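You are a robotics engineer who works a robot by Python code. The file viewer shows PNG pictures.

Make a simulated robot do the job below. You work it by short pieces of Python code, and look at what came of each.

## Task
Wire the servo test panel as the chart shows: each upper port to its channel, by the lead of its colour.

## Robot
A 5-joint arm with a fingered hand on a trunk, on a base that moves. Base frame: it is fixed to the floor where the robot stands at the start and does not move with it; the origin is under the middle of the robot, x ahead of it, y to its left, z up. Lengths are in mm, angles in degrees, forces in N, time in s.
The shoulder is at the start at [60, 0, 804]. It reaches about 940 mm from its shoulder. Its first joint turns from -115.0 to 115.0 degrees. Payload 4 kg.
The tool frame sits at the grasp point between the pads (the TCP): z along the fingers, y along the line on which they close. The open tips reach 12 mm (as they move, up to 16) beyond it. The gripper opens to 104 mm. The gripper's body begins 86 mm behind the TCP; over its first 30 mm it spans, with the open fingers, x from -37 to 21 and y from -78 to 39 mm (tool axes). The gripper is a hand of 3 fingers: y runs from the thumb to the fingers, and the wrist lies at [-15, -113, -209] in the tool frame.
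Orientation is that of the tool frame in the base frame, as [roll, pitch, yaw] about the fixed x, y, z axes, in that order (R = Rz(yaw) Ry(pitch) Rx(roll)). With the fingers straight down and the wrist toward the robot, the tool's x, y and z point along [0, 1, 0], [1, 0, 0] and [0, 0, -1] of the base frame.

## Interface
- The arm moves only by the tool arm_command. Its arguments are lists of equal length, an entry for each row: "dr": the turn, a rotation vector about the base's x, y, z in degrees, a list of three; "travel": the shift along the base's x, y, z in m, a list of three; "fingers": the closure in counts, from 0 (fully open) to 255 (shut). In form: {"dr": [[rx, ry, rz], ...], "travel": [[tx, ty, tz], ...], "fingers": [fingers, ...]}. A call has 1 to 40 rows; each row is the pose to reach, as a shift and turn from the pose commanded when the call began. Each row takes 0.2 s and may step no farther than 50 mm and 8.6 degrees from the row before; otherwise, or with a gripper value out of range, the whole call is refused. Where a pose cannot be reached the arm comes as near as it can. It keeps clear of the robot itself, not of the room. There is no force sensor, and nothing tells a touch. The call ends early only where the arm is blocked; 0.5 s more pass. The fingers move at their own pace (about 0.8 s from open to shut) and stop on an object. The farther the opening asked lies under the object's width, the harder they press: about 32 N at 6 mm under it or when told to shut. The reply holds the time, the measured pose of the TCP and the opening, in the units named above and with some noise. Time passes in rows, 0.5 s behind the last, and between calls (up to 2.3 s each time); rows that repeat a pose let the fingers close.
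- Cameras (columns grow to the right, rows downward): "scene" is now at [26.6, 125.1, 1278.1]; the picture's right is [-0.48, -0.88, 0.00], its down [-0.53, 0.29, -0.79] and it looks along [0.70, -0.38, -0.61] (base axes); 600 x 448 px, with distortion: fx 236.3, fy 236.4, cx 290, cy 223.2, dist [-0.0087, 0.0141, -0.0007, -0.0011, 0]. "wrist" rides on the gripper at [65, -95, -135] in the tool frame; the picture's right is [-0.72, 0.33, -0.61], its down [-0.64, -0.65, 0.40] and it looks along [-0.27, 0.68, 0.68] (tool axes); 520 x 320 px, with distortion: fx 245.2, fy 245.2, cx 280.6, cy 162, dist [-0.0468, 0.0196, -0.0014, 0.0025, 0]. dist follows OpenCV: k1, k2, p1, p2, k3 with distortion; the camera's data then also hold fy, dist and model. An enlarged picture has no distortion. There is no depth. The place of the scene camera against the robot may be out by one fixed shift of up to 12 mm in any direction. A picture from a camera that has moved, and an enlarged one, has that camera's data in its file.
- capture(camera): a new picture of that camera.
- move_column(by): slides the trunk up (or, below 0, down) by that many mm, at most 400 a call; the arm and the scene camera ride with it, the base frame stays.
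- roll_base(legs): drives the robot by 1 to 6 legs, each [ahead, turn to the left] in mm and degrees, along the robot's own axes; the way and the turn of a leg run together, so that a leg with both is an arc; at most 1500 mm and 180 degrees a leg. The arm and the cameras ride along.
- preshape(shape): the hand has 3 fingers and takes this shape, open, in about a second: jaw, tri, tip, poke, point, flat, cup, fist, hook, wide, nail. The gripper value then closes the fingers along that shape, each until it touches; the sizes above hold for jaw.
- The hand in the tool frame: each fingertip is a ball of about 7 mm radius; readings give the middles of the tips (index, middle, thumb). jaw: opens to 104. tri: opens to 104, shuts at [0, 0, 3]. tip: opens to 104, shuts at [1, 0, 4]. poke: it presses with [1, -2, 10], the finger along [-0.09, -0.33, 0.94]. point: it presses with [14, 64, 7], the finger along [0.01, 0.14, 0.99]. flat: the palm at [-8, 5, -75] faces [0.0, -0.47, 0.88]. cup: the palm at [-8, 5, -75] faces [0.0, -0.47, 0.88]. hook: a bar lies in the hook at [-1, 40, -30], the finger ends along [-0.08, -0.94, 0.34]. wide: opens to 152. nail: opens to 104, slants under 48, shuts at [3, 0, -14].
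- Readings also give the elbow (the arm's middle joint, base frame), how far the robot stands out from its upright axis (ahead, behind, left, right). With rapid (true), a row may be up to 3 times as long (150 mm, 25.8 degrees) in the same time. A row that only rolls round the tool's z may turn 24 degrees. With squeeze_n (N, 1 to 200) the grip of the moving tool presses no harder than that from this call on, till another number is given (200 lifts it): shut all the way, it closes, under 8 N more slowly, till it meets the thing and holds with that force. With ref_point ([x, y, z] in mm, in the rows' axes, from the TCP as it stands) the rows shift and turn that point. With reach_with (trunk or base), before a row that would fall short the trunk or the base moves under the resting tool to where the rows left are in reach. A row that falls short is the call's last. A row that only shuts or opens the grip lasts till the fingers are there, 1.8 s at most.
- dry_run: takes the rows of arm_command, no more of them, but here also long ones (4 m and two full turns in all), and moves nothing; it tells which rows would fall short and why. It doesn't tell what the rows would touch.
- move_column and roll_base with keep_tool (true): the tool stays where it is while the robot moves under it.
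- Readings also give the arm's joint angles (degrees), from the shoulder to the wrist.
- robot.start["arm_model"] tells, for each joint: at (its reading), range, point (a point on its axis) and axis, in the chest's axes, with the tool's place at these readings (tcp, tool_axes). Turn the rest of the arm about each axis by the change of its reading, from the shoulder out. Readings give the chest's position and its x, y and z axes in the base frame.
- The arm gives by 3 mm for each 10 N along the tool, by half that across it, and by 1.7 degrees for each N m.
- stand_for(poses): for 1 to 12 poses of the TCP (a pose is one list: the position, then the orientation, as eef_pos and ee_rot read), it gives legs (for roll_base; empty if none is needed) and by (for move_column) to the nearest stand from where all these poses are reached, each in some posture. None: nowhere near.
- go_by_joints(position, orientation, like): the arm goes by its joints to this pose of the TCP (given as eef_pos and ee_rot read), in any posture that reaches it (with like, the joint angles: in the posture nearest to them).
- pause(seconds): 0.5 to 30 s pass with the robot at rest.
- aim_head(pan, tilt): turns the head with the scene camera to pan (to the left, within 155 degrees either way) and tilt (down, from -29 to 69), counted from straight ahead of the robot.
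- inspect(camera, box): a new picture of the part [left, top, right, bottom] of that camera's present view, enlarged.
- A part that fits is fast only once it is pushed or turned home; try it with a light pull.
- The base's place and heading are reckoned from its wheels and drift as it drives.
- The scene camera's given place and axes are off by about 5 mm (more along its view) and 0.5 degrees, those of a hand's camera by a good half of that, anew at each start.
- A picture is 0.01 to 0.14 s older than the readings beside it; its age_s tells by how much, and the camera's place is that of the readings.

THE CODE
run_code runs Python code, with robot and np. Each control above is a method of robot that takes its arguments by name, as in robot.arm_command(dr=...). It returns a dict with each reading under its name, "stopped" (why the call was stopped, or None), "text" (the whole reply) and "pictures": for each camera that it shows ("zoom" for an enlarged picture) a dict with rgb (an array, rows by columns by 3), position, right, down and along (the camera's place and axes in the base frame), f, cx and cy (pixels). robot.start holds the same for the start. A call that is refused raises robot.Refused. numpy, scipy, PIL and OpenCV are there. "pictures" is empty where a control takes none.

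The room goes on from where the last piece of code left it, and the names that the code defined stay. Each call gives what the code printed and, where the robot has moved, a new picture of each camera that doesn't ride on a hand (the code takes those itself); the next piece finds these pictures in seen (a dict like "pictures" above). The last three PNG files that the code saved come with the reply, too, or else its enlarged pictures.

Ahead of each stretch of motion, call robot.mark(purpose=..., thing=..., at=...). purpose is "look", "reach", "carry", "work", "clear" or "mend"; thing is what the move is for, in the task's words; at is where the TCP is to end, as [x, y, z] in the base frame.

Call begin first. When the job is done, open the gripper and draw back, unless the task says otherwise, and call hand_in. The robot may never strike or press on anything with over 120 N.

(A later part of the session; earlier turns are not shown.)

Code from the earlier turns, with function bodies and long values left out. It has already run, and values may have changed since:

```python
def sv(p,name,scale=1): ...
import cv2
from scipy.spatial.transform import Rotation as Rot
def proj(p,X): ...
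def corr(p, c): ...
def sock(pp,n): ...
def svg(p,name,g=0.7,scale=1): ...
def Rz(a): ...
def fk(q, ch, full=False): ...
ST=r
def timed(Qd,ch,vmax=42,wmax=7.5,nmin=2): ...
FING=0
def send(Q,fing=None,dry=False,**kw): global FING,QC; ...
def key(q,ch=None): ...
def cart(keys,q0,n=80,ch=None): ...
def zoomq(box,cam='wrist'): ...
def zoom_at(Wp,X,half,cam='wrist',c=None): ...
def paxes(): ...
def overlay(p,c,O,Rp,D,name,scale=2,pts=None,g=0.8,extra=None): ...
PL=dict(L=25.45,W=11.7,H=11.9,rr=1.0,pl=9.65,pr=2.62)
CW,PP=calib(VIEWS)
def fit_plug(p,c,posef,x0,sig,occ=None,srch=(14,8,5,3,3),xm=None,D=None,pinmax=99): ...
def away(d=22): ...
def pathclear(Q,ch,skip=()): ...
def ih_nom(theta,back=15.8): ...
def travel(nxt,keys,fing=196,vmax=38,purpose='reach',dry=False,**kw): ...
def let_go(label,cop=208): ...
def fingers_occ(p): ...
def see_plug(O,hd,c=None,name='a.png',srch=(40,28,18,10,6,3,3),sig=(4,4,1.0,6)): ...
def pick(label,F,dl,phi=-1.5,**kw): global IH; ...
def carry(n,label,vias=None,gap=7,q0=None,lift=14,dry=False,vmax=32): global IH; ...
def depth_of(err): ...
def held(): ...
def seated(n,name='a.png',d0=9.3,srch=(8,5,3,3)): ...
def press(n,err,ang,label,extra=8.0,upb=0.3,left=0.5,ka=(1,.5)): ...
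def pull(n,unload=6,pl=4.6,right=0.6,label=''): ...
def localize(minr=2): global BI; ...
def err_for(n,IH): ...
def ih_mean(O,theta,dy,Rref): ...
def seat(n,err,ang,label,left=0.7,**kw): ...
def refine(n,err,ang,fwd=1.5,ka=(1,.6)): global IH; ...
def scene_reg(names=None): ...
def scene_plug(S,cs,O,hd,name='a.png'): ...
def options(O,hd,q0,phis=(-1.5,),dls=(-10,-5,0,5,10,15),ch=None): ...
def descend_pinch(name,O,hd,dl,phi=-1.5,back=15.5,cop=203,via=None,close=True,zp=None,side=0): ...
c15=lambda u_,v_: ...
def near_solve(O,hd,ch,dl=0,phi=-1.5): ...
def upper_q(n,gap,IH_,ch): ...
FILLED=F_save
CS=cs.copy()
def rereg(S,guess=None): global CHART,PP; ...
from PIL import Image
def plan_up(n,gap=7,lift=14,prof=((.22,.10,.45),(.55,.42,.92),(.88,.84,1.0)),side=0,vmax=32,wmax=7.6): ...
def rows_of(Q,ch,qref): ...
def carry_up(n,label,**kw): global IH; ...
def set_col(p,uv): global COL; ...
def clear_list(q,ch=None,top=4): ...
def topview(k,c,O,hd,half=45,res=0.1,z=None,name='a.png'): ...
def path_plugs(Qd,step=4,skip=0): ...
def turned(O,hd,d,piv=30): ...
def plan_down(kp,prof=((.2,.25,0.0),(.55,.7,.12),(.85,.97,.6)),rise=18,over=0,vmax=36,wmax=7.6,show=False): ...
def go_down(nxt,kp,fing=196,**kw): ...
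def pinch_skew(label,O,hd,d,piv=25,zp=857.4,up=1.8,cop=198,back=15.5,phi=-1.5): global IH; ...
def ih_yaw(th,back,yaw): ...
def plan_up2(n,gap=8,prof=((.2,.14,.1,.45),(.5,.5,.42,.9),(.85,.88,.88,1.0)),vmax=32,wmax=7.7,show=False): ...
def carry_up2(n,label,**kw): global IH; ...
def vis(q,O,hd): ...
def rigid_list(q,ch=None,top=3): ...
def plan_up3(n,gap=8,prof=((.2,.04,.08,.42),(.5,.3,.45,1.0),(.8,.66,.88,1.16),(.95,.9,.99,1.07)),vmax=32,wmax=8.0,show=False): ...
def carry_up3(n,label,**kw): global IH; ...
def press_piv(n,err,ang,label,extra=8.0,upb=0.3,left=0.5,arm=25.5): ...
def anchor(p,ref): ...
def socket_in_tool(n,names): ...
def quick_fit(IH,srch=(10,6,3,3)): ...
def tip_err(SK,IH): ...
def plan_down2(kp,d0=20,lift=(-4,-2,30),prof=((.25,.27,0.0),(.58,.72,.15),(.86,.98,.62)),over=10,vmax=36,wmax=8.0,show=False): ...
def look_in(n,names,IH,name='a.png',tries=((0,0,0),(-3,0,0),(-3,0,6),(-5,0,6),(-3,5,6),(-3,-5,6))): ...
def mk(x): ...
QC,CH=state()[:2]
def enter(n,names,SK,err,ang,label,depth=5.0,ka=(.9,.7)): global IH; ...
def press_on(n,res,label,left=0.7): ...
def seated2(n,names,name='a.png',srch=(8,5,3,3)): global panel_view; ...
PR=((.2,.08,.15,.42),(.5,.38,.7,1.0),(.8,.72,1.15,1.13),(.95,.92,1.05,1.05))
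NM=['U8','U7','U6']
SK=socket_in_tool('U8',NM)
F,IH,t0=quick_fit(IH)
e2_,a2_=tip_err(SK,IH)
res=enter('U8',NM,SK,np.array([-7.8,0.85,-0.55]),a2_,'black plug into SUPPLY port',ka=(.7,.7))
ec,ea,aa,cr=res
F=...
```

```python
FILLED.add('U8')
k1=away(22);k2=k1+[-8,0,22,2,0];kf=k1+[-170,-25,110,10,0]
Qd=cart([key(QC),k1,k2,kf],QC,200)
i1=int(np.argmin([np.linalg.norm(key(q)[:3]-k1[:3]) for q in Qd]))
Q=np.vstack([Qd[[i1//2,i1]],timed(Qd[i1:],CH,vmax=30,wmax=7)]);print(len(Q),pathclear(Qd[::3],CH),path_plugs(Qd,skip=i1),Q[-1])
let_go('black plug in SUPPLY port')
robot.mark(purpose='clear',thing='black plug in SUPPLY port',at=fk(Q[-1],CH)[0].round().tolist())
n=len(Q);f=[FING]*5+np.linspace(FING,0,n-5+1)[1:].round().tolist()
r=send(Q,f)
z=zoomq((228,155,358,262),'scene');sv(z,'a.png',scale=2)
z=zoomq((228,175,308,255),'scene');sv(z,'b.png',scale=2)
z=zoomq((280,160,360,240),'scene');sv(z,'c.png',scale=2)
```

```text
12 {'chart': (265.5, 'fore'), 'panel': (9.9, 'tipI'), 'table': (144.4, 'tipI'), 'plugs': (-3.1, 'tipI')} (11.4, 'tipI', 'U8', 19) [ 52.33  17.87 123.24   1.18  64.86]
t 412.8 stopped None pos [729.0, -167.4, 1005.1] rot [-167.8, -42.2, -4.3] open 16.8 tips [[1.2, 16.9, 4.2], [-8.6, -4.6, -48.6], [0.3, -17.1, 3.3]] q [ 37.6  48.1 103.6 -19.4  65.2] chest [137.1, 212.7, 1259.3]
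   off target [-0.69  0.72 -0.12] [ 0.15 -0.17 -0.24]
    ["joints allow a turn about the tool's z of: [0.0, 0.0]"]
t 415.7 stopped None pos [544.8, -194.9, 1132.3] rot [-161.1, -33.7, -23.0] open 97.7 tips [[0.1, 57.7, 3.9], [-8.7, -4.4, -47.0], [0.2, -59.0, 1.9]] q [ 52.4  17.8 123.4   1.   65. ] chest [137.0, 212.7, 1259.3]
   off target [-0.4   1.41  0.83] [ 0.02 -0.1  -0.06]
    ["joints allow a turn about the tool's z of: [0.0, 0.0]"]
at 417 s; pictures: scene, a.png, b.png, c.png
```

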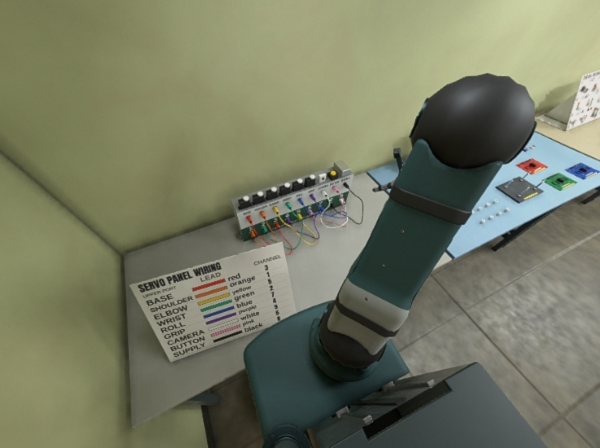

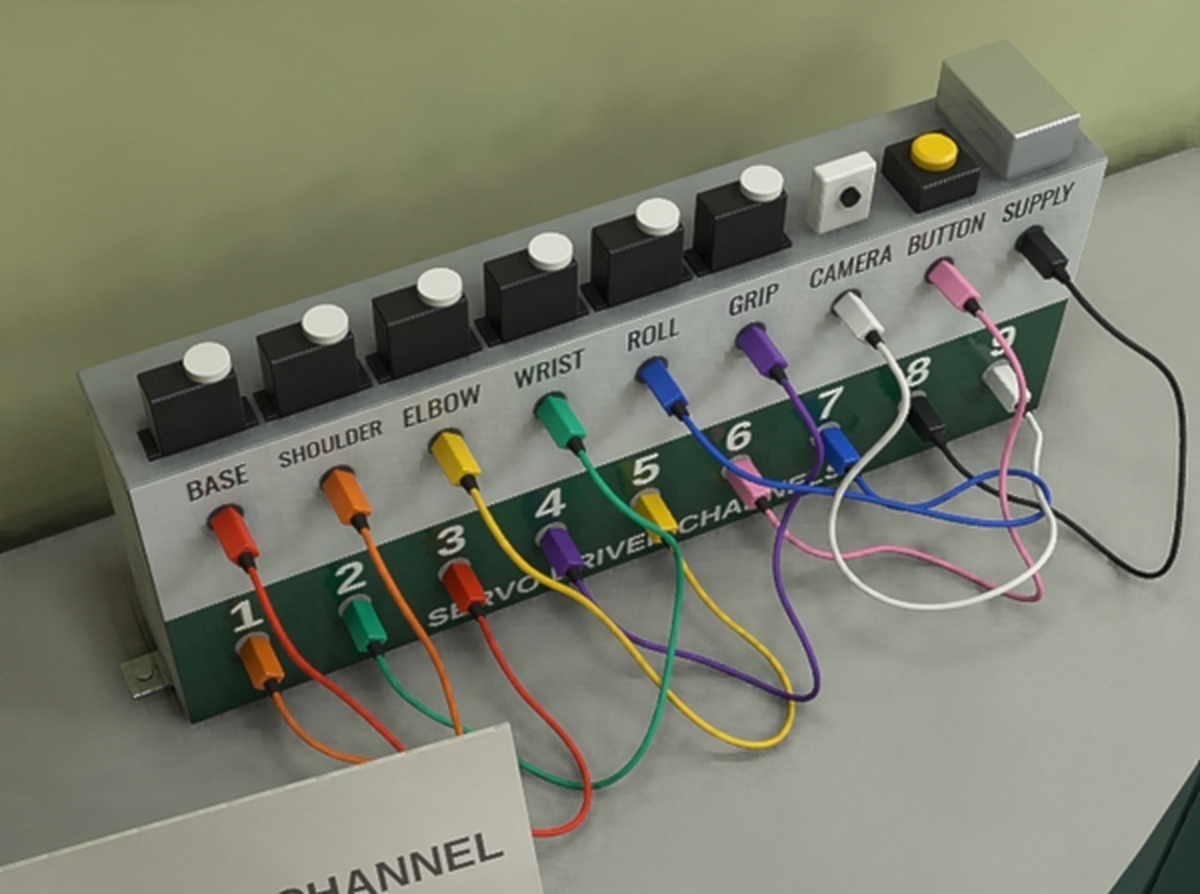

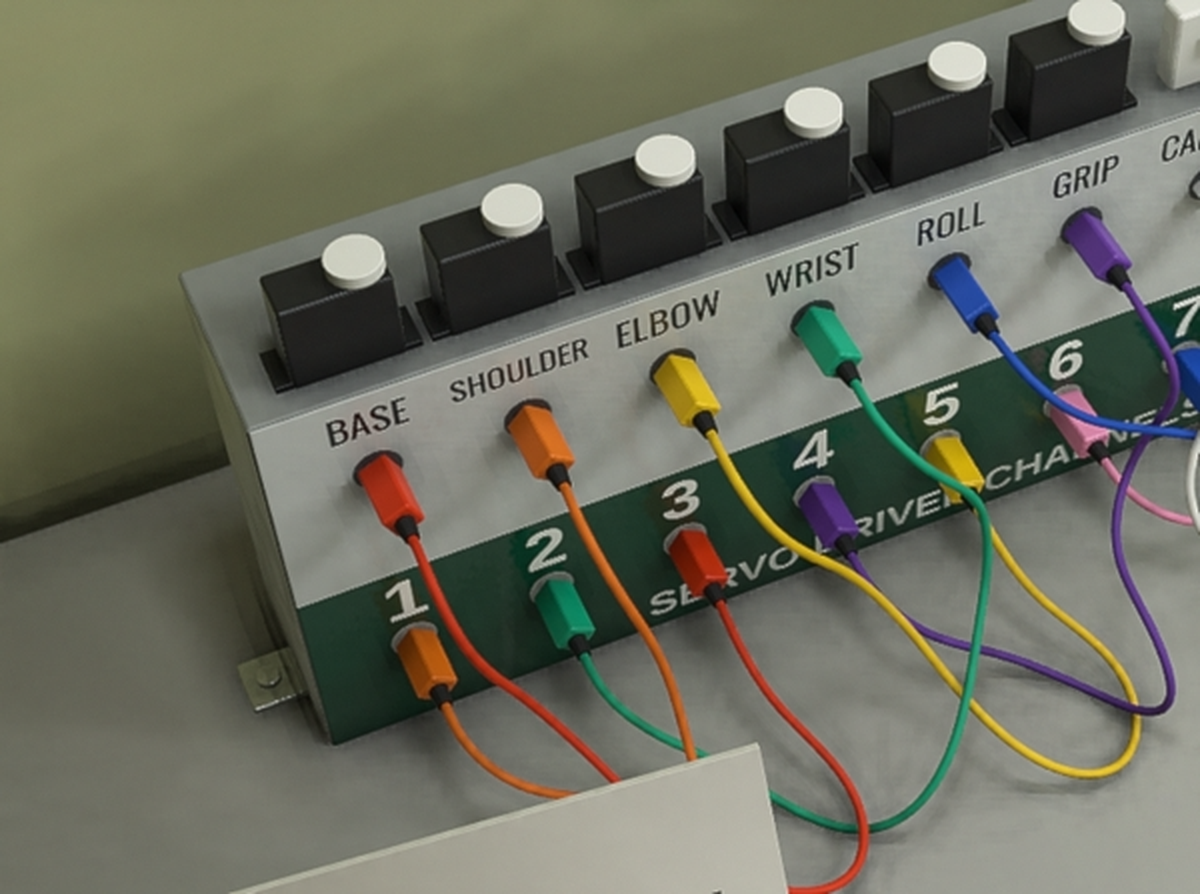

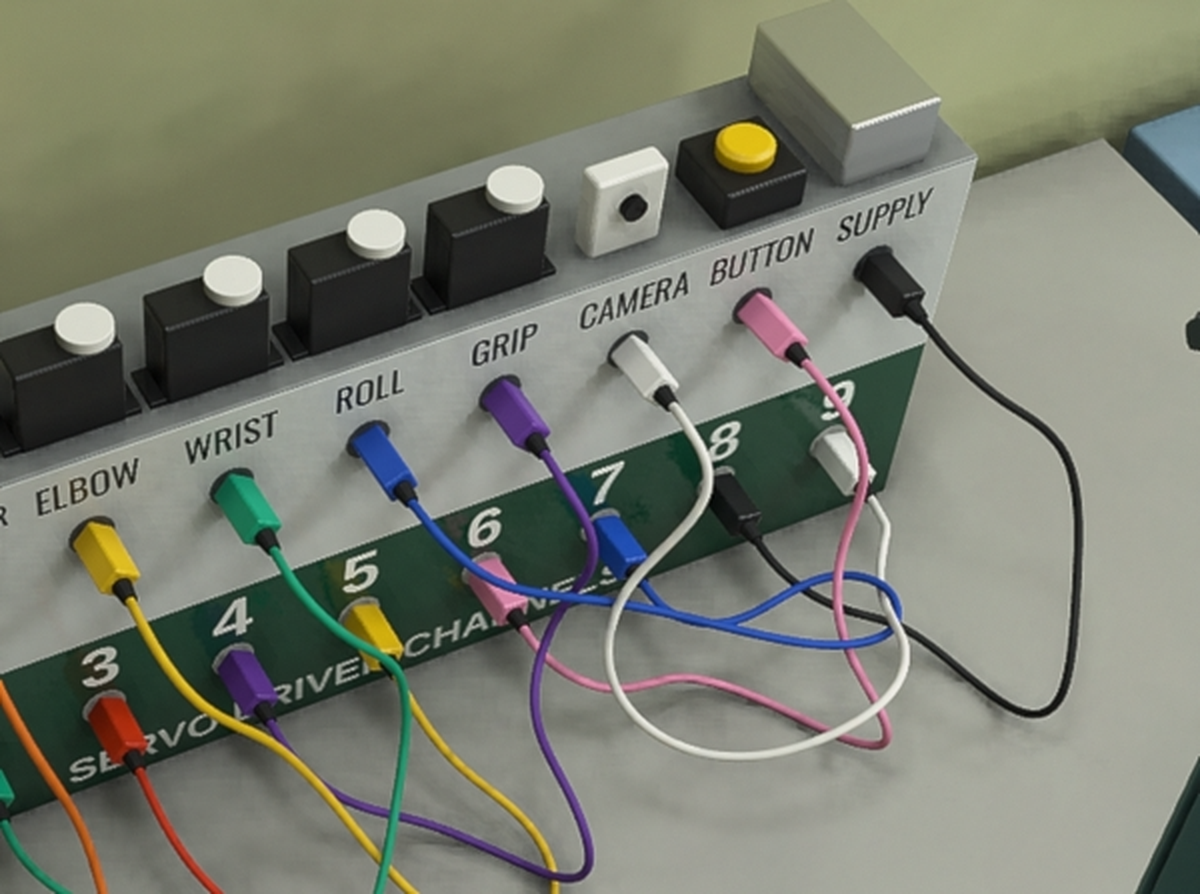

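```python
z=zoomq((125,235,305,370),'scene');sv(z,'a.png',scale=2)
S=robot.capture(camera='scene')['pictures']['scene'];u,e1,e2=paxes();COL=None
F0=set(FILLED);FILLED.clear()
try: S,cs=scene_reg(['U%d'%i for i in range(9)])
except Exception as e: print(e);cs=CS
FILLED.update(F0)
tiles=[]
for n in ['U%d'%i for i in range(9)]+['L%d'%i for i in range(9)]:
    k=zoom_at(S,sock(PP,n)-12*u,40,'scene',c=cs);best=None
    for roll in (0,22,45,67):
        R0=Rz(PP[3])@Rot.from_rotvec([np.radians(roll),0,0]).as_matrix()
        def pose(x): return sock(PP,n)+(x[0]-PL['pl'])*u+x[1]*e1-x[2]*e2,R0@Rot.from_rotvec(np.radians(x[3:])).as_matrix()
        F_=fit_plug(k,cs,pose,[9.2,0,0,0,0,0],np.array([4,.4,.2,12,1,1.]),None,srch=(4,3,2,1.5),pinmax=0)
        if best is None or F_['inl']>best['inl']: best=F_
    print(n,'depth %.1f'%best['x'][0],best['inl'],best['n'])
    uv=proj(corr(k,cs),sock(PP,n)-12*u)[0];tiles.append(Image.fromarray(k['rgb']).crop((int(uv[0])-36,int(uv[1])-36,int(uv[0])+36,int(uv[1])+36)).resize((216,216),Image.LANCZOS))
W=Image.new('RGB',(216*9,432))
for i,t in enumerate(tiles): W.paste(t,((i%9)*216,(i//9)*216))
W.save('b.png')
```

```text
scene reg ['U0', 'U1', 'U2', 'U3', 'U4', 'U5', 'U6', 'U7', 'U8'] [-0.3   0.31  0.08  0.   -0.   -0.03]
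U0 depth 12.2 24 24
U1 depth 9.4 23 24
U2 depth 9.2 24 24
U3 depth 12.0 19 23
U4 depth 11.9 24 24
U5 depth 11.9 20 22
U6 depth 11.8 23 23
U7 depth 11.4 22 22
U8 depth 12.5 20 22
L0 depth 9.4 23 23
L1 depth 13.3 20 22
L2 depth 9.5 23 23
L3 depth 9.4 22 22
L4 depth 9.0 20 21
L5 depth 9.2 20 22
L6 depth 9.0 19 21
L7 depth 7.9 16 20
L8 depth 9.2 18 20
at 435 s; pictures: a.png, b.png
```

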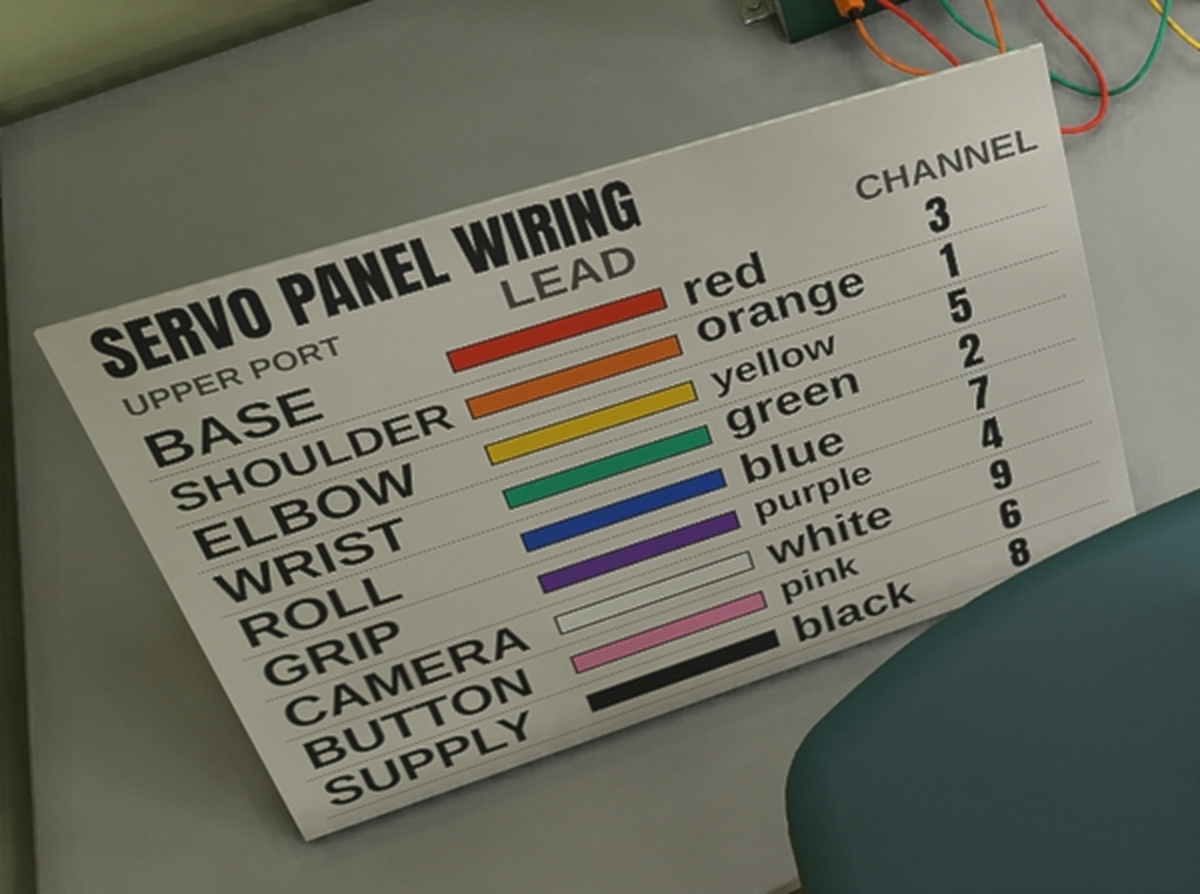

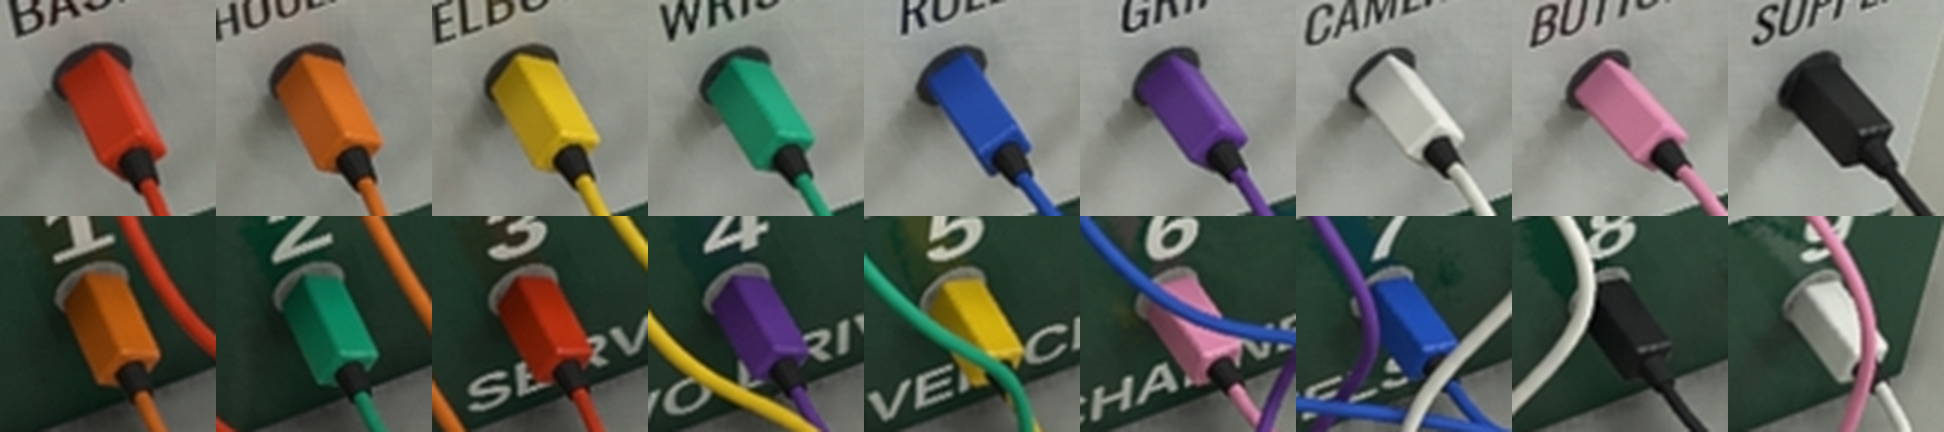

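```python
Wp=robot.capture(camera='wrist')['pictures']['wrist'];sv(Wp,'w.png',scale=2)
tiles=[]
for n in ['U6','U7','U8','L6','L7','L8']:
    try: k=zoom_at(Wp,sock(PP,n)-12*u,16)
    except Exception as e: k=None
    if k is not None: tiles.append(Image.fromarray((255*(k['rgb']/255.)**0.7).astype(np.uint8)))
    print(n,k is not None)
if tiles:
    W=Image.new('RGB',(520*3,321*2))
    for i,t in enumerate(tiles): W.paste(t,((i%3)*520,(i//3)*321))
    W.save('b.png')
k=zoom_at(S,sock(PP,'L7')-12*u,40,'scene',c=cs);uv=proj(corr(k,cs),sock(PP,'L7')-12*u)[0]
kc=corr(k,cs);im=(255*(k['rgb']/255.)**0.55).astype(np.uint8);im=cv2.resize(im[int(uv[1])-90:int(uv[1])+90,int(uv[0])-130:int(uv[0])+130],None,fx=5,fy=5,interpolation=cv2.INTER_CUBIC)
for n in ('L6','L7','L8'):
    for a_ in (25.8,33.8):
        p_=(proj(kc,sock(PP,n)-a_*u)[0]-[int(uv[0])-130,int(uv[1])-90]+.5)*5;cv2.drawMarker(im,(int(p_[0]),int(p_[1])),(255,0,0),cv2.MARKER_CROSS,12,1)
Image.fromarray(im).save('c.png')
```

```text
U6 False
U7 True
U8 True
L6 False
L7 True
L8 True
at 438 s; pictures: w.png, b.png, c.png
```

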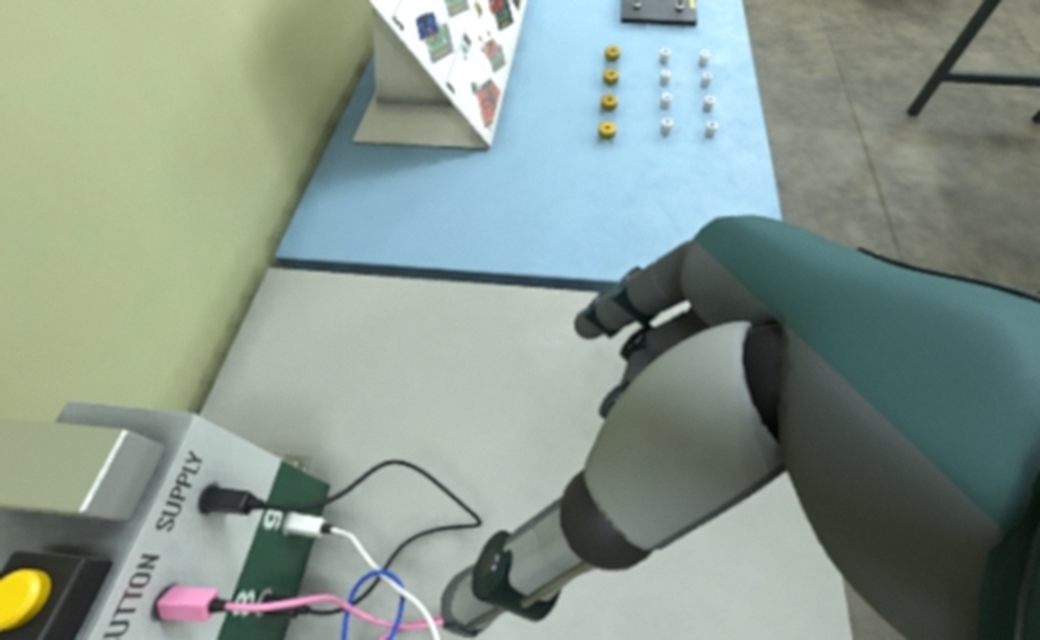

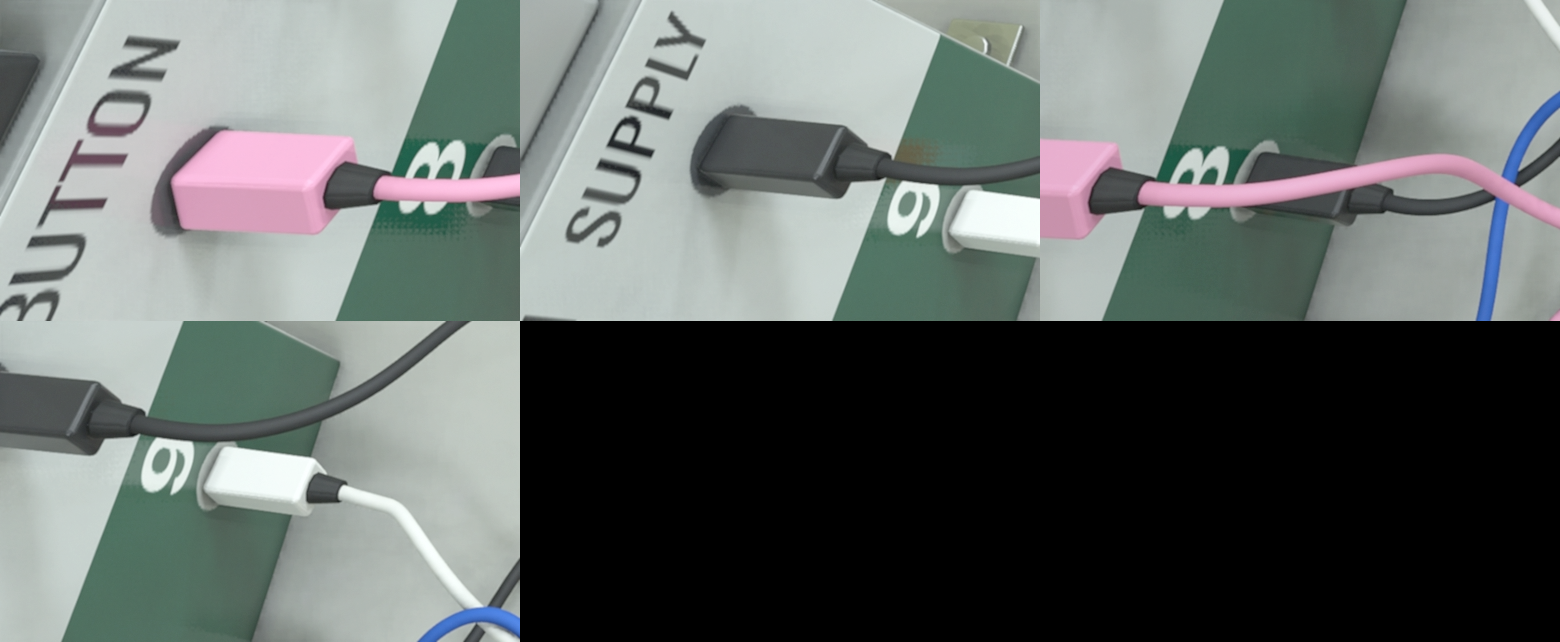

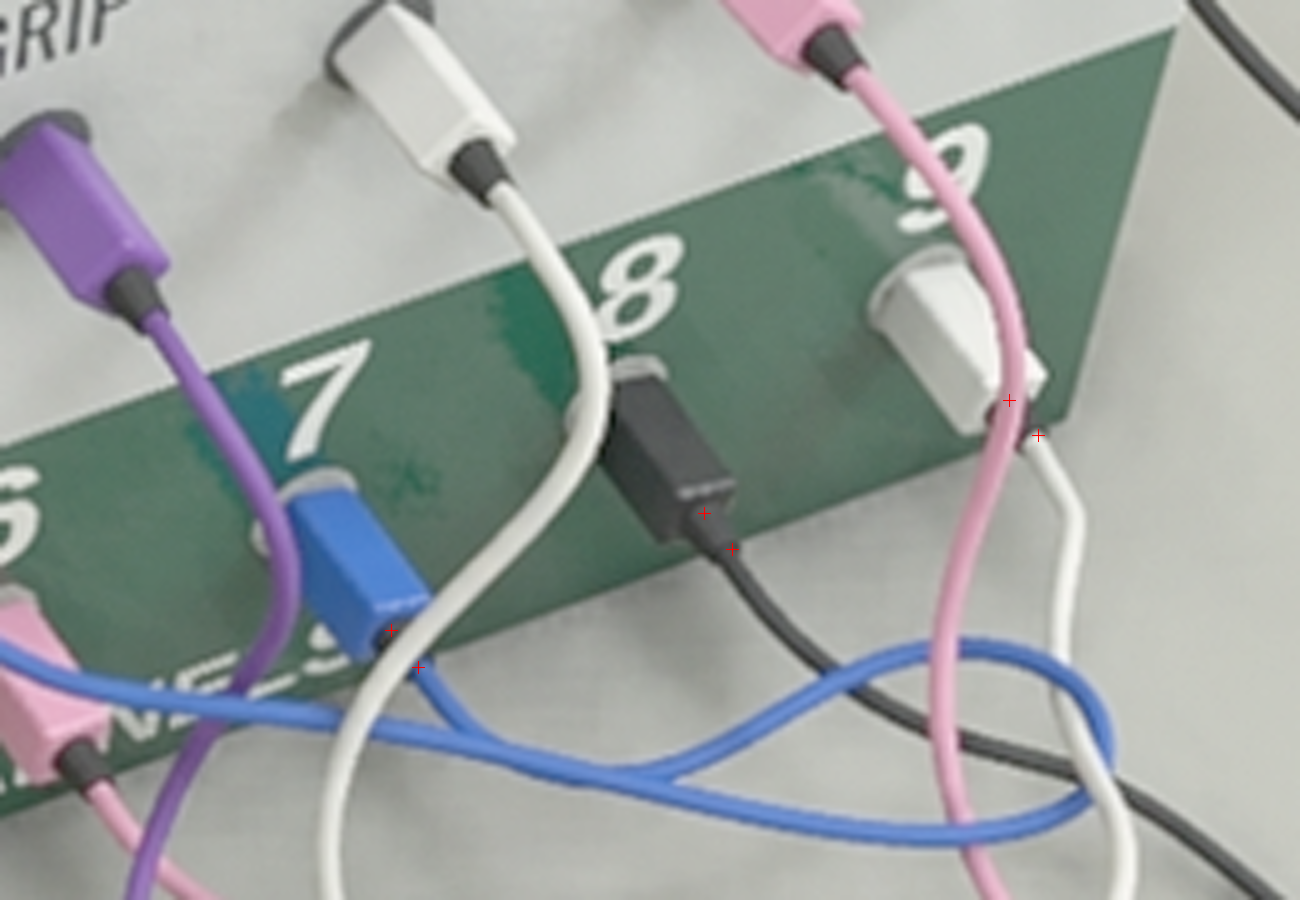

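Request:
hand_in()

```text
Handed in.
```

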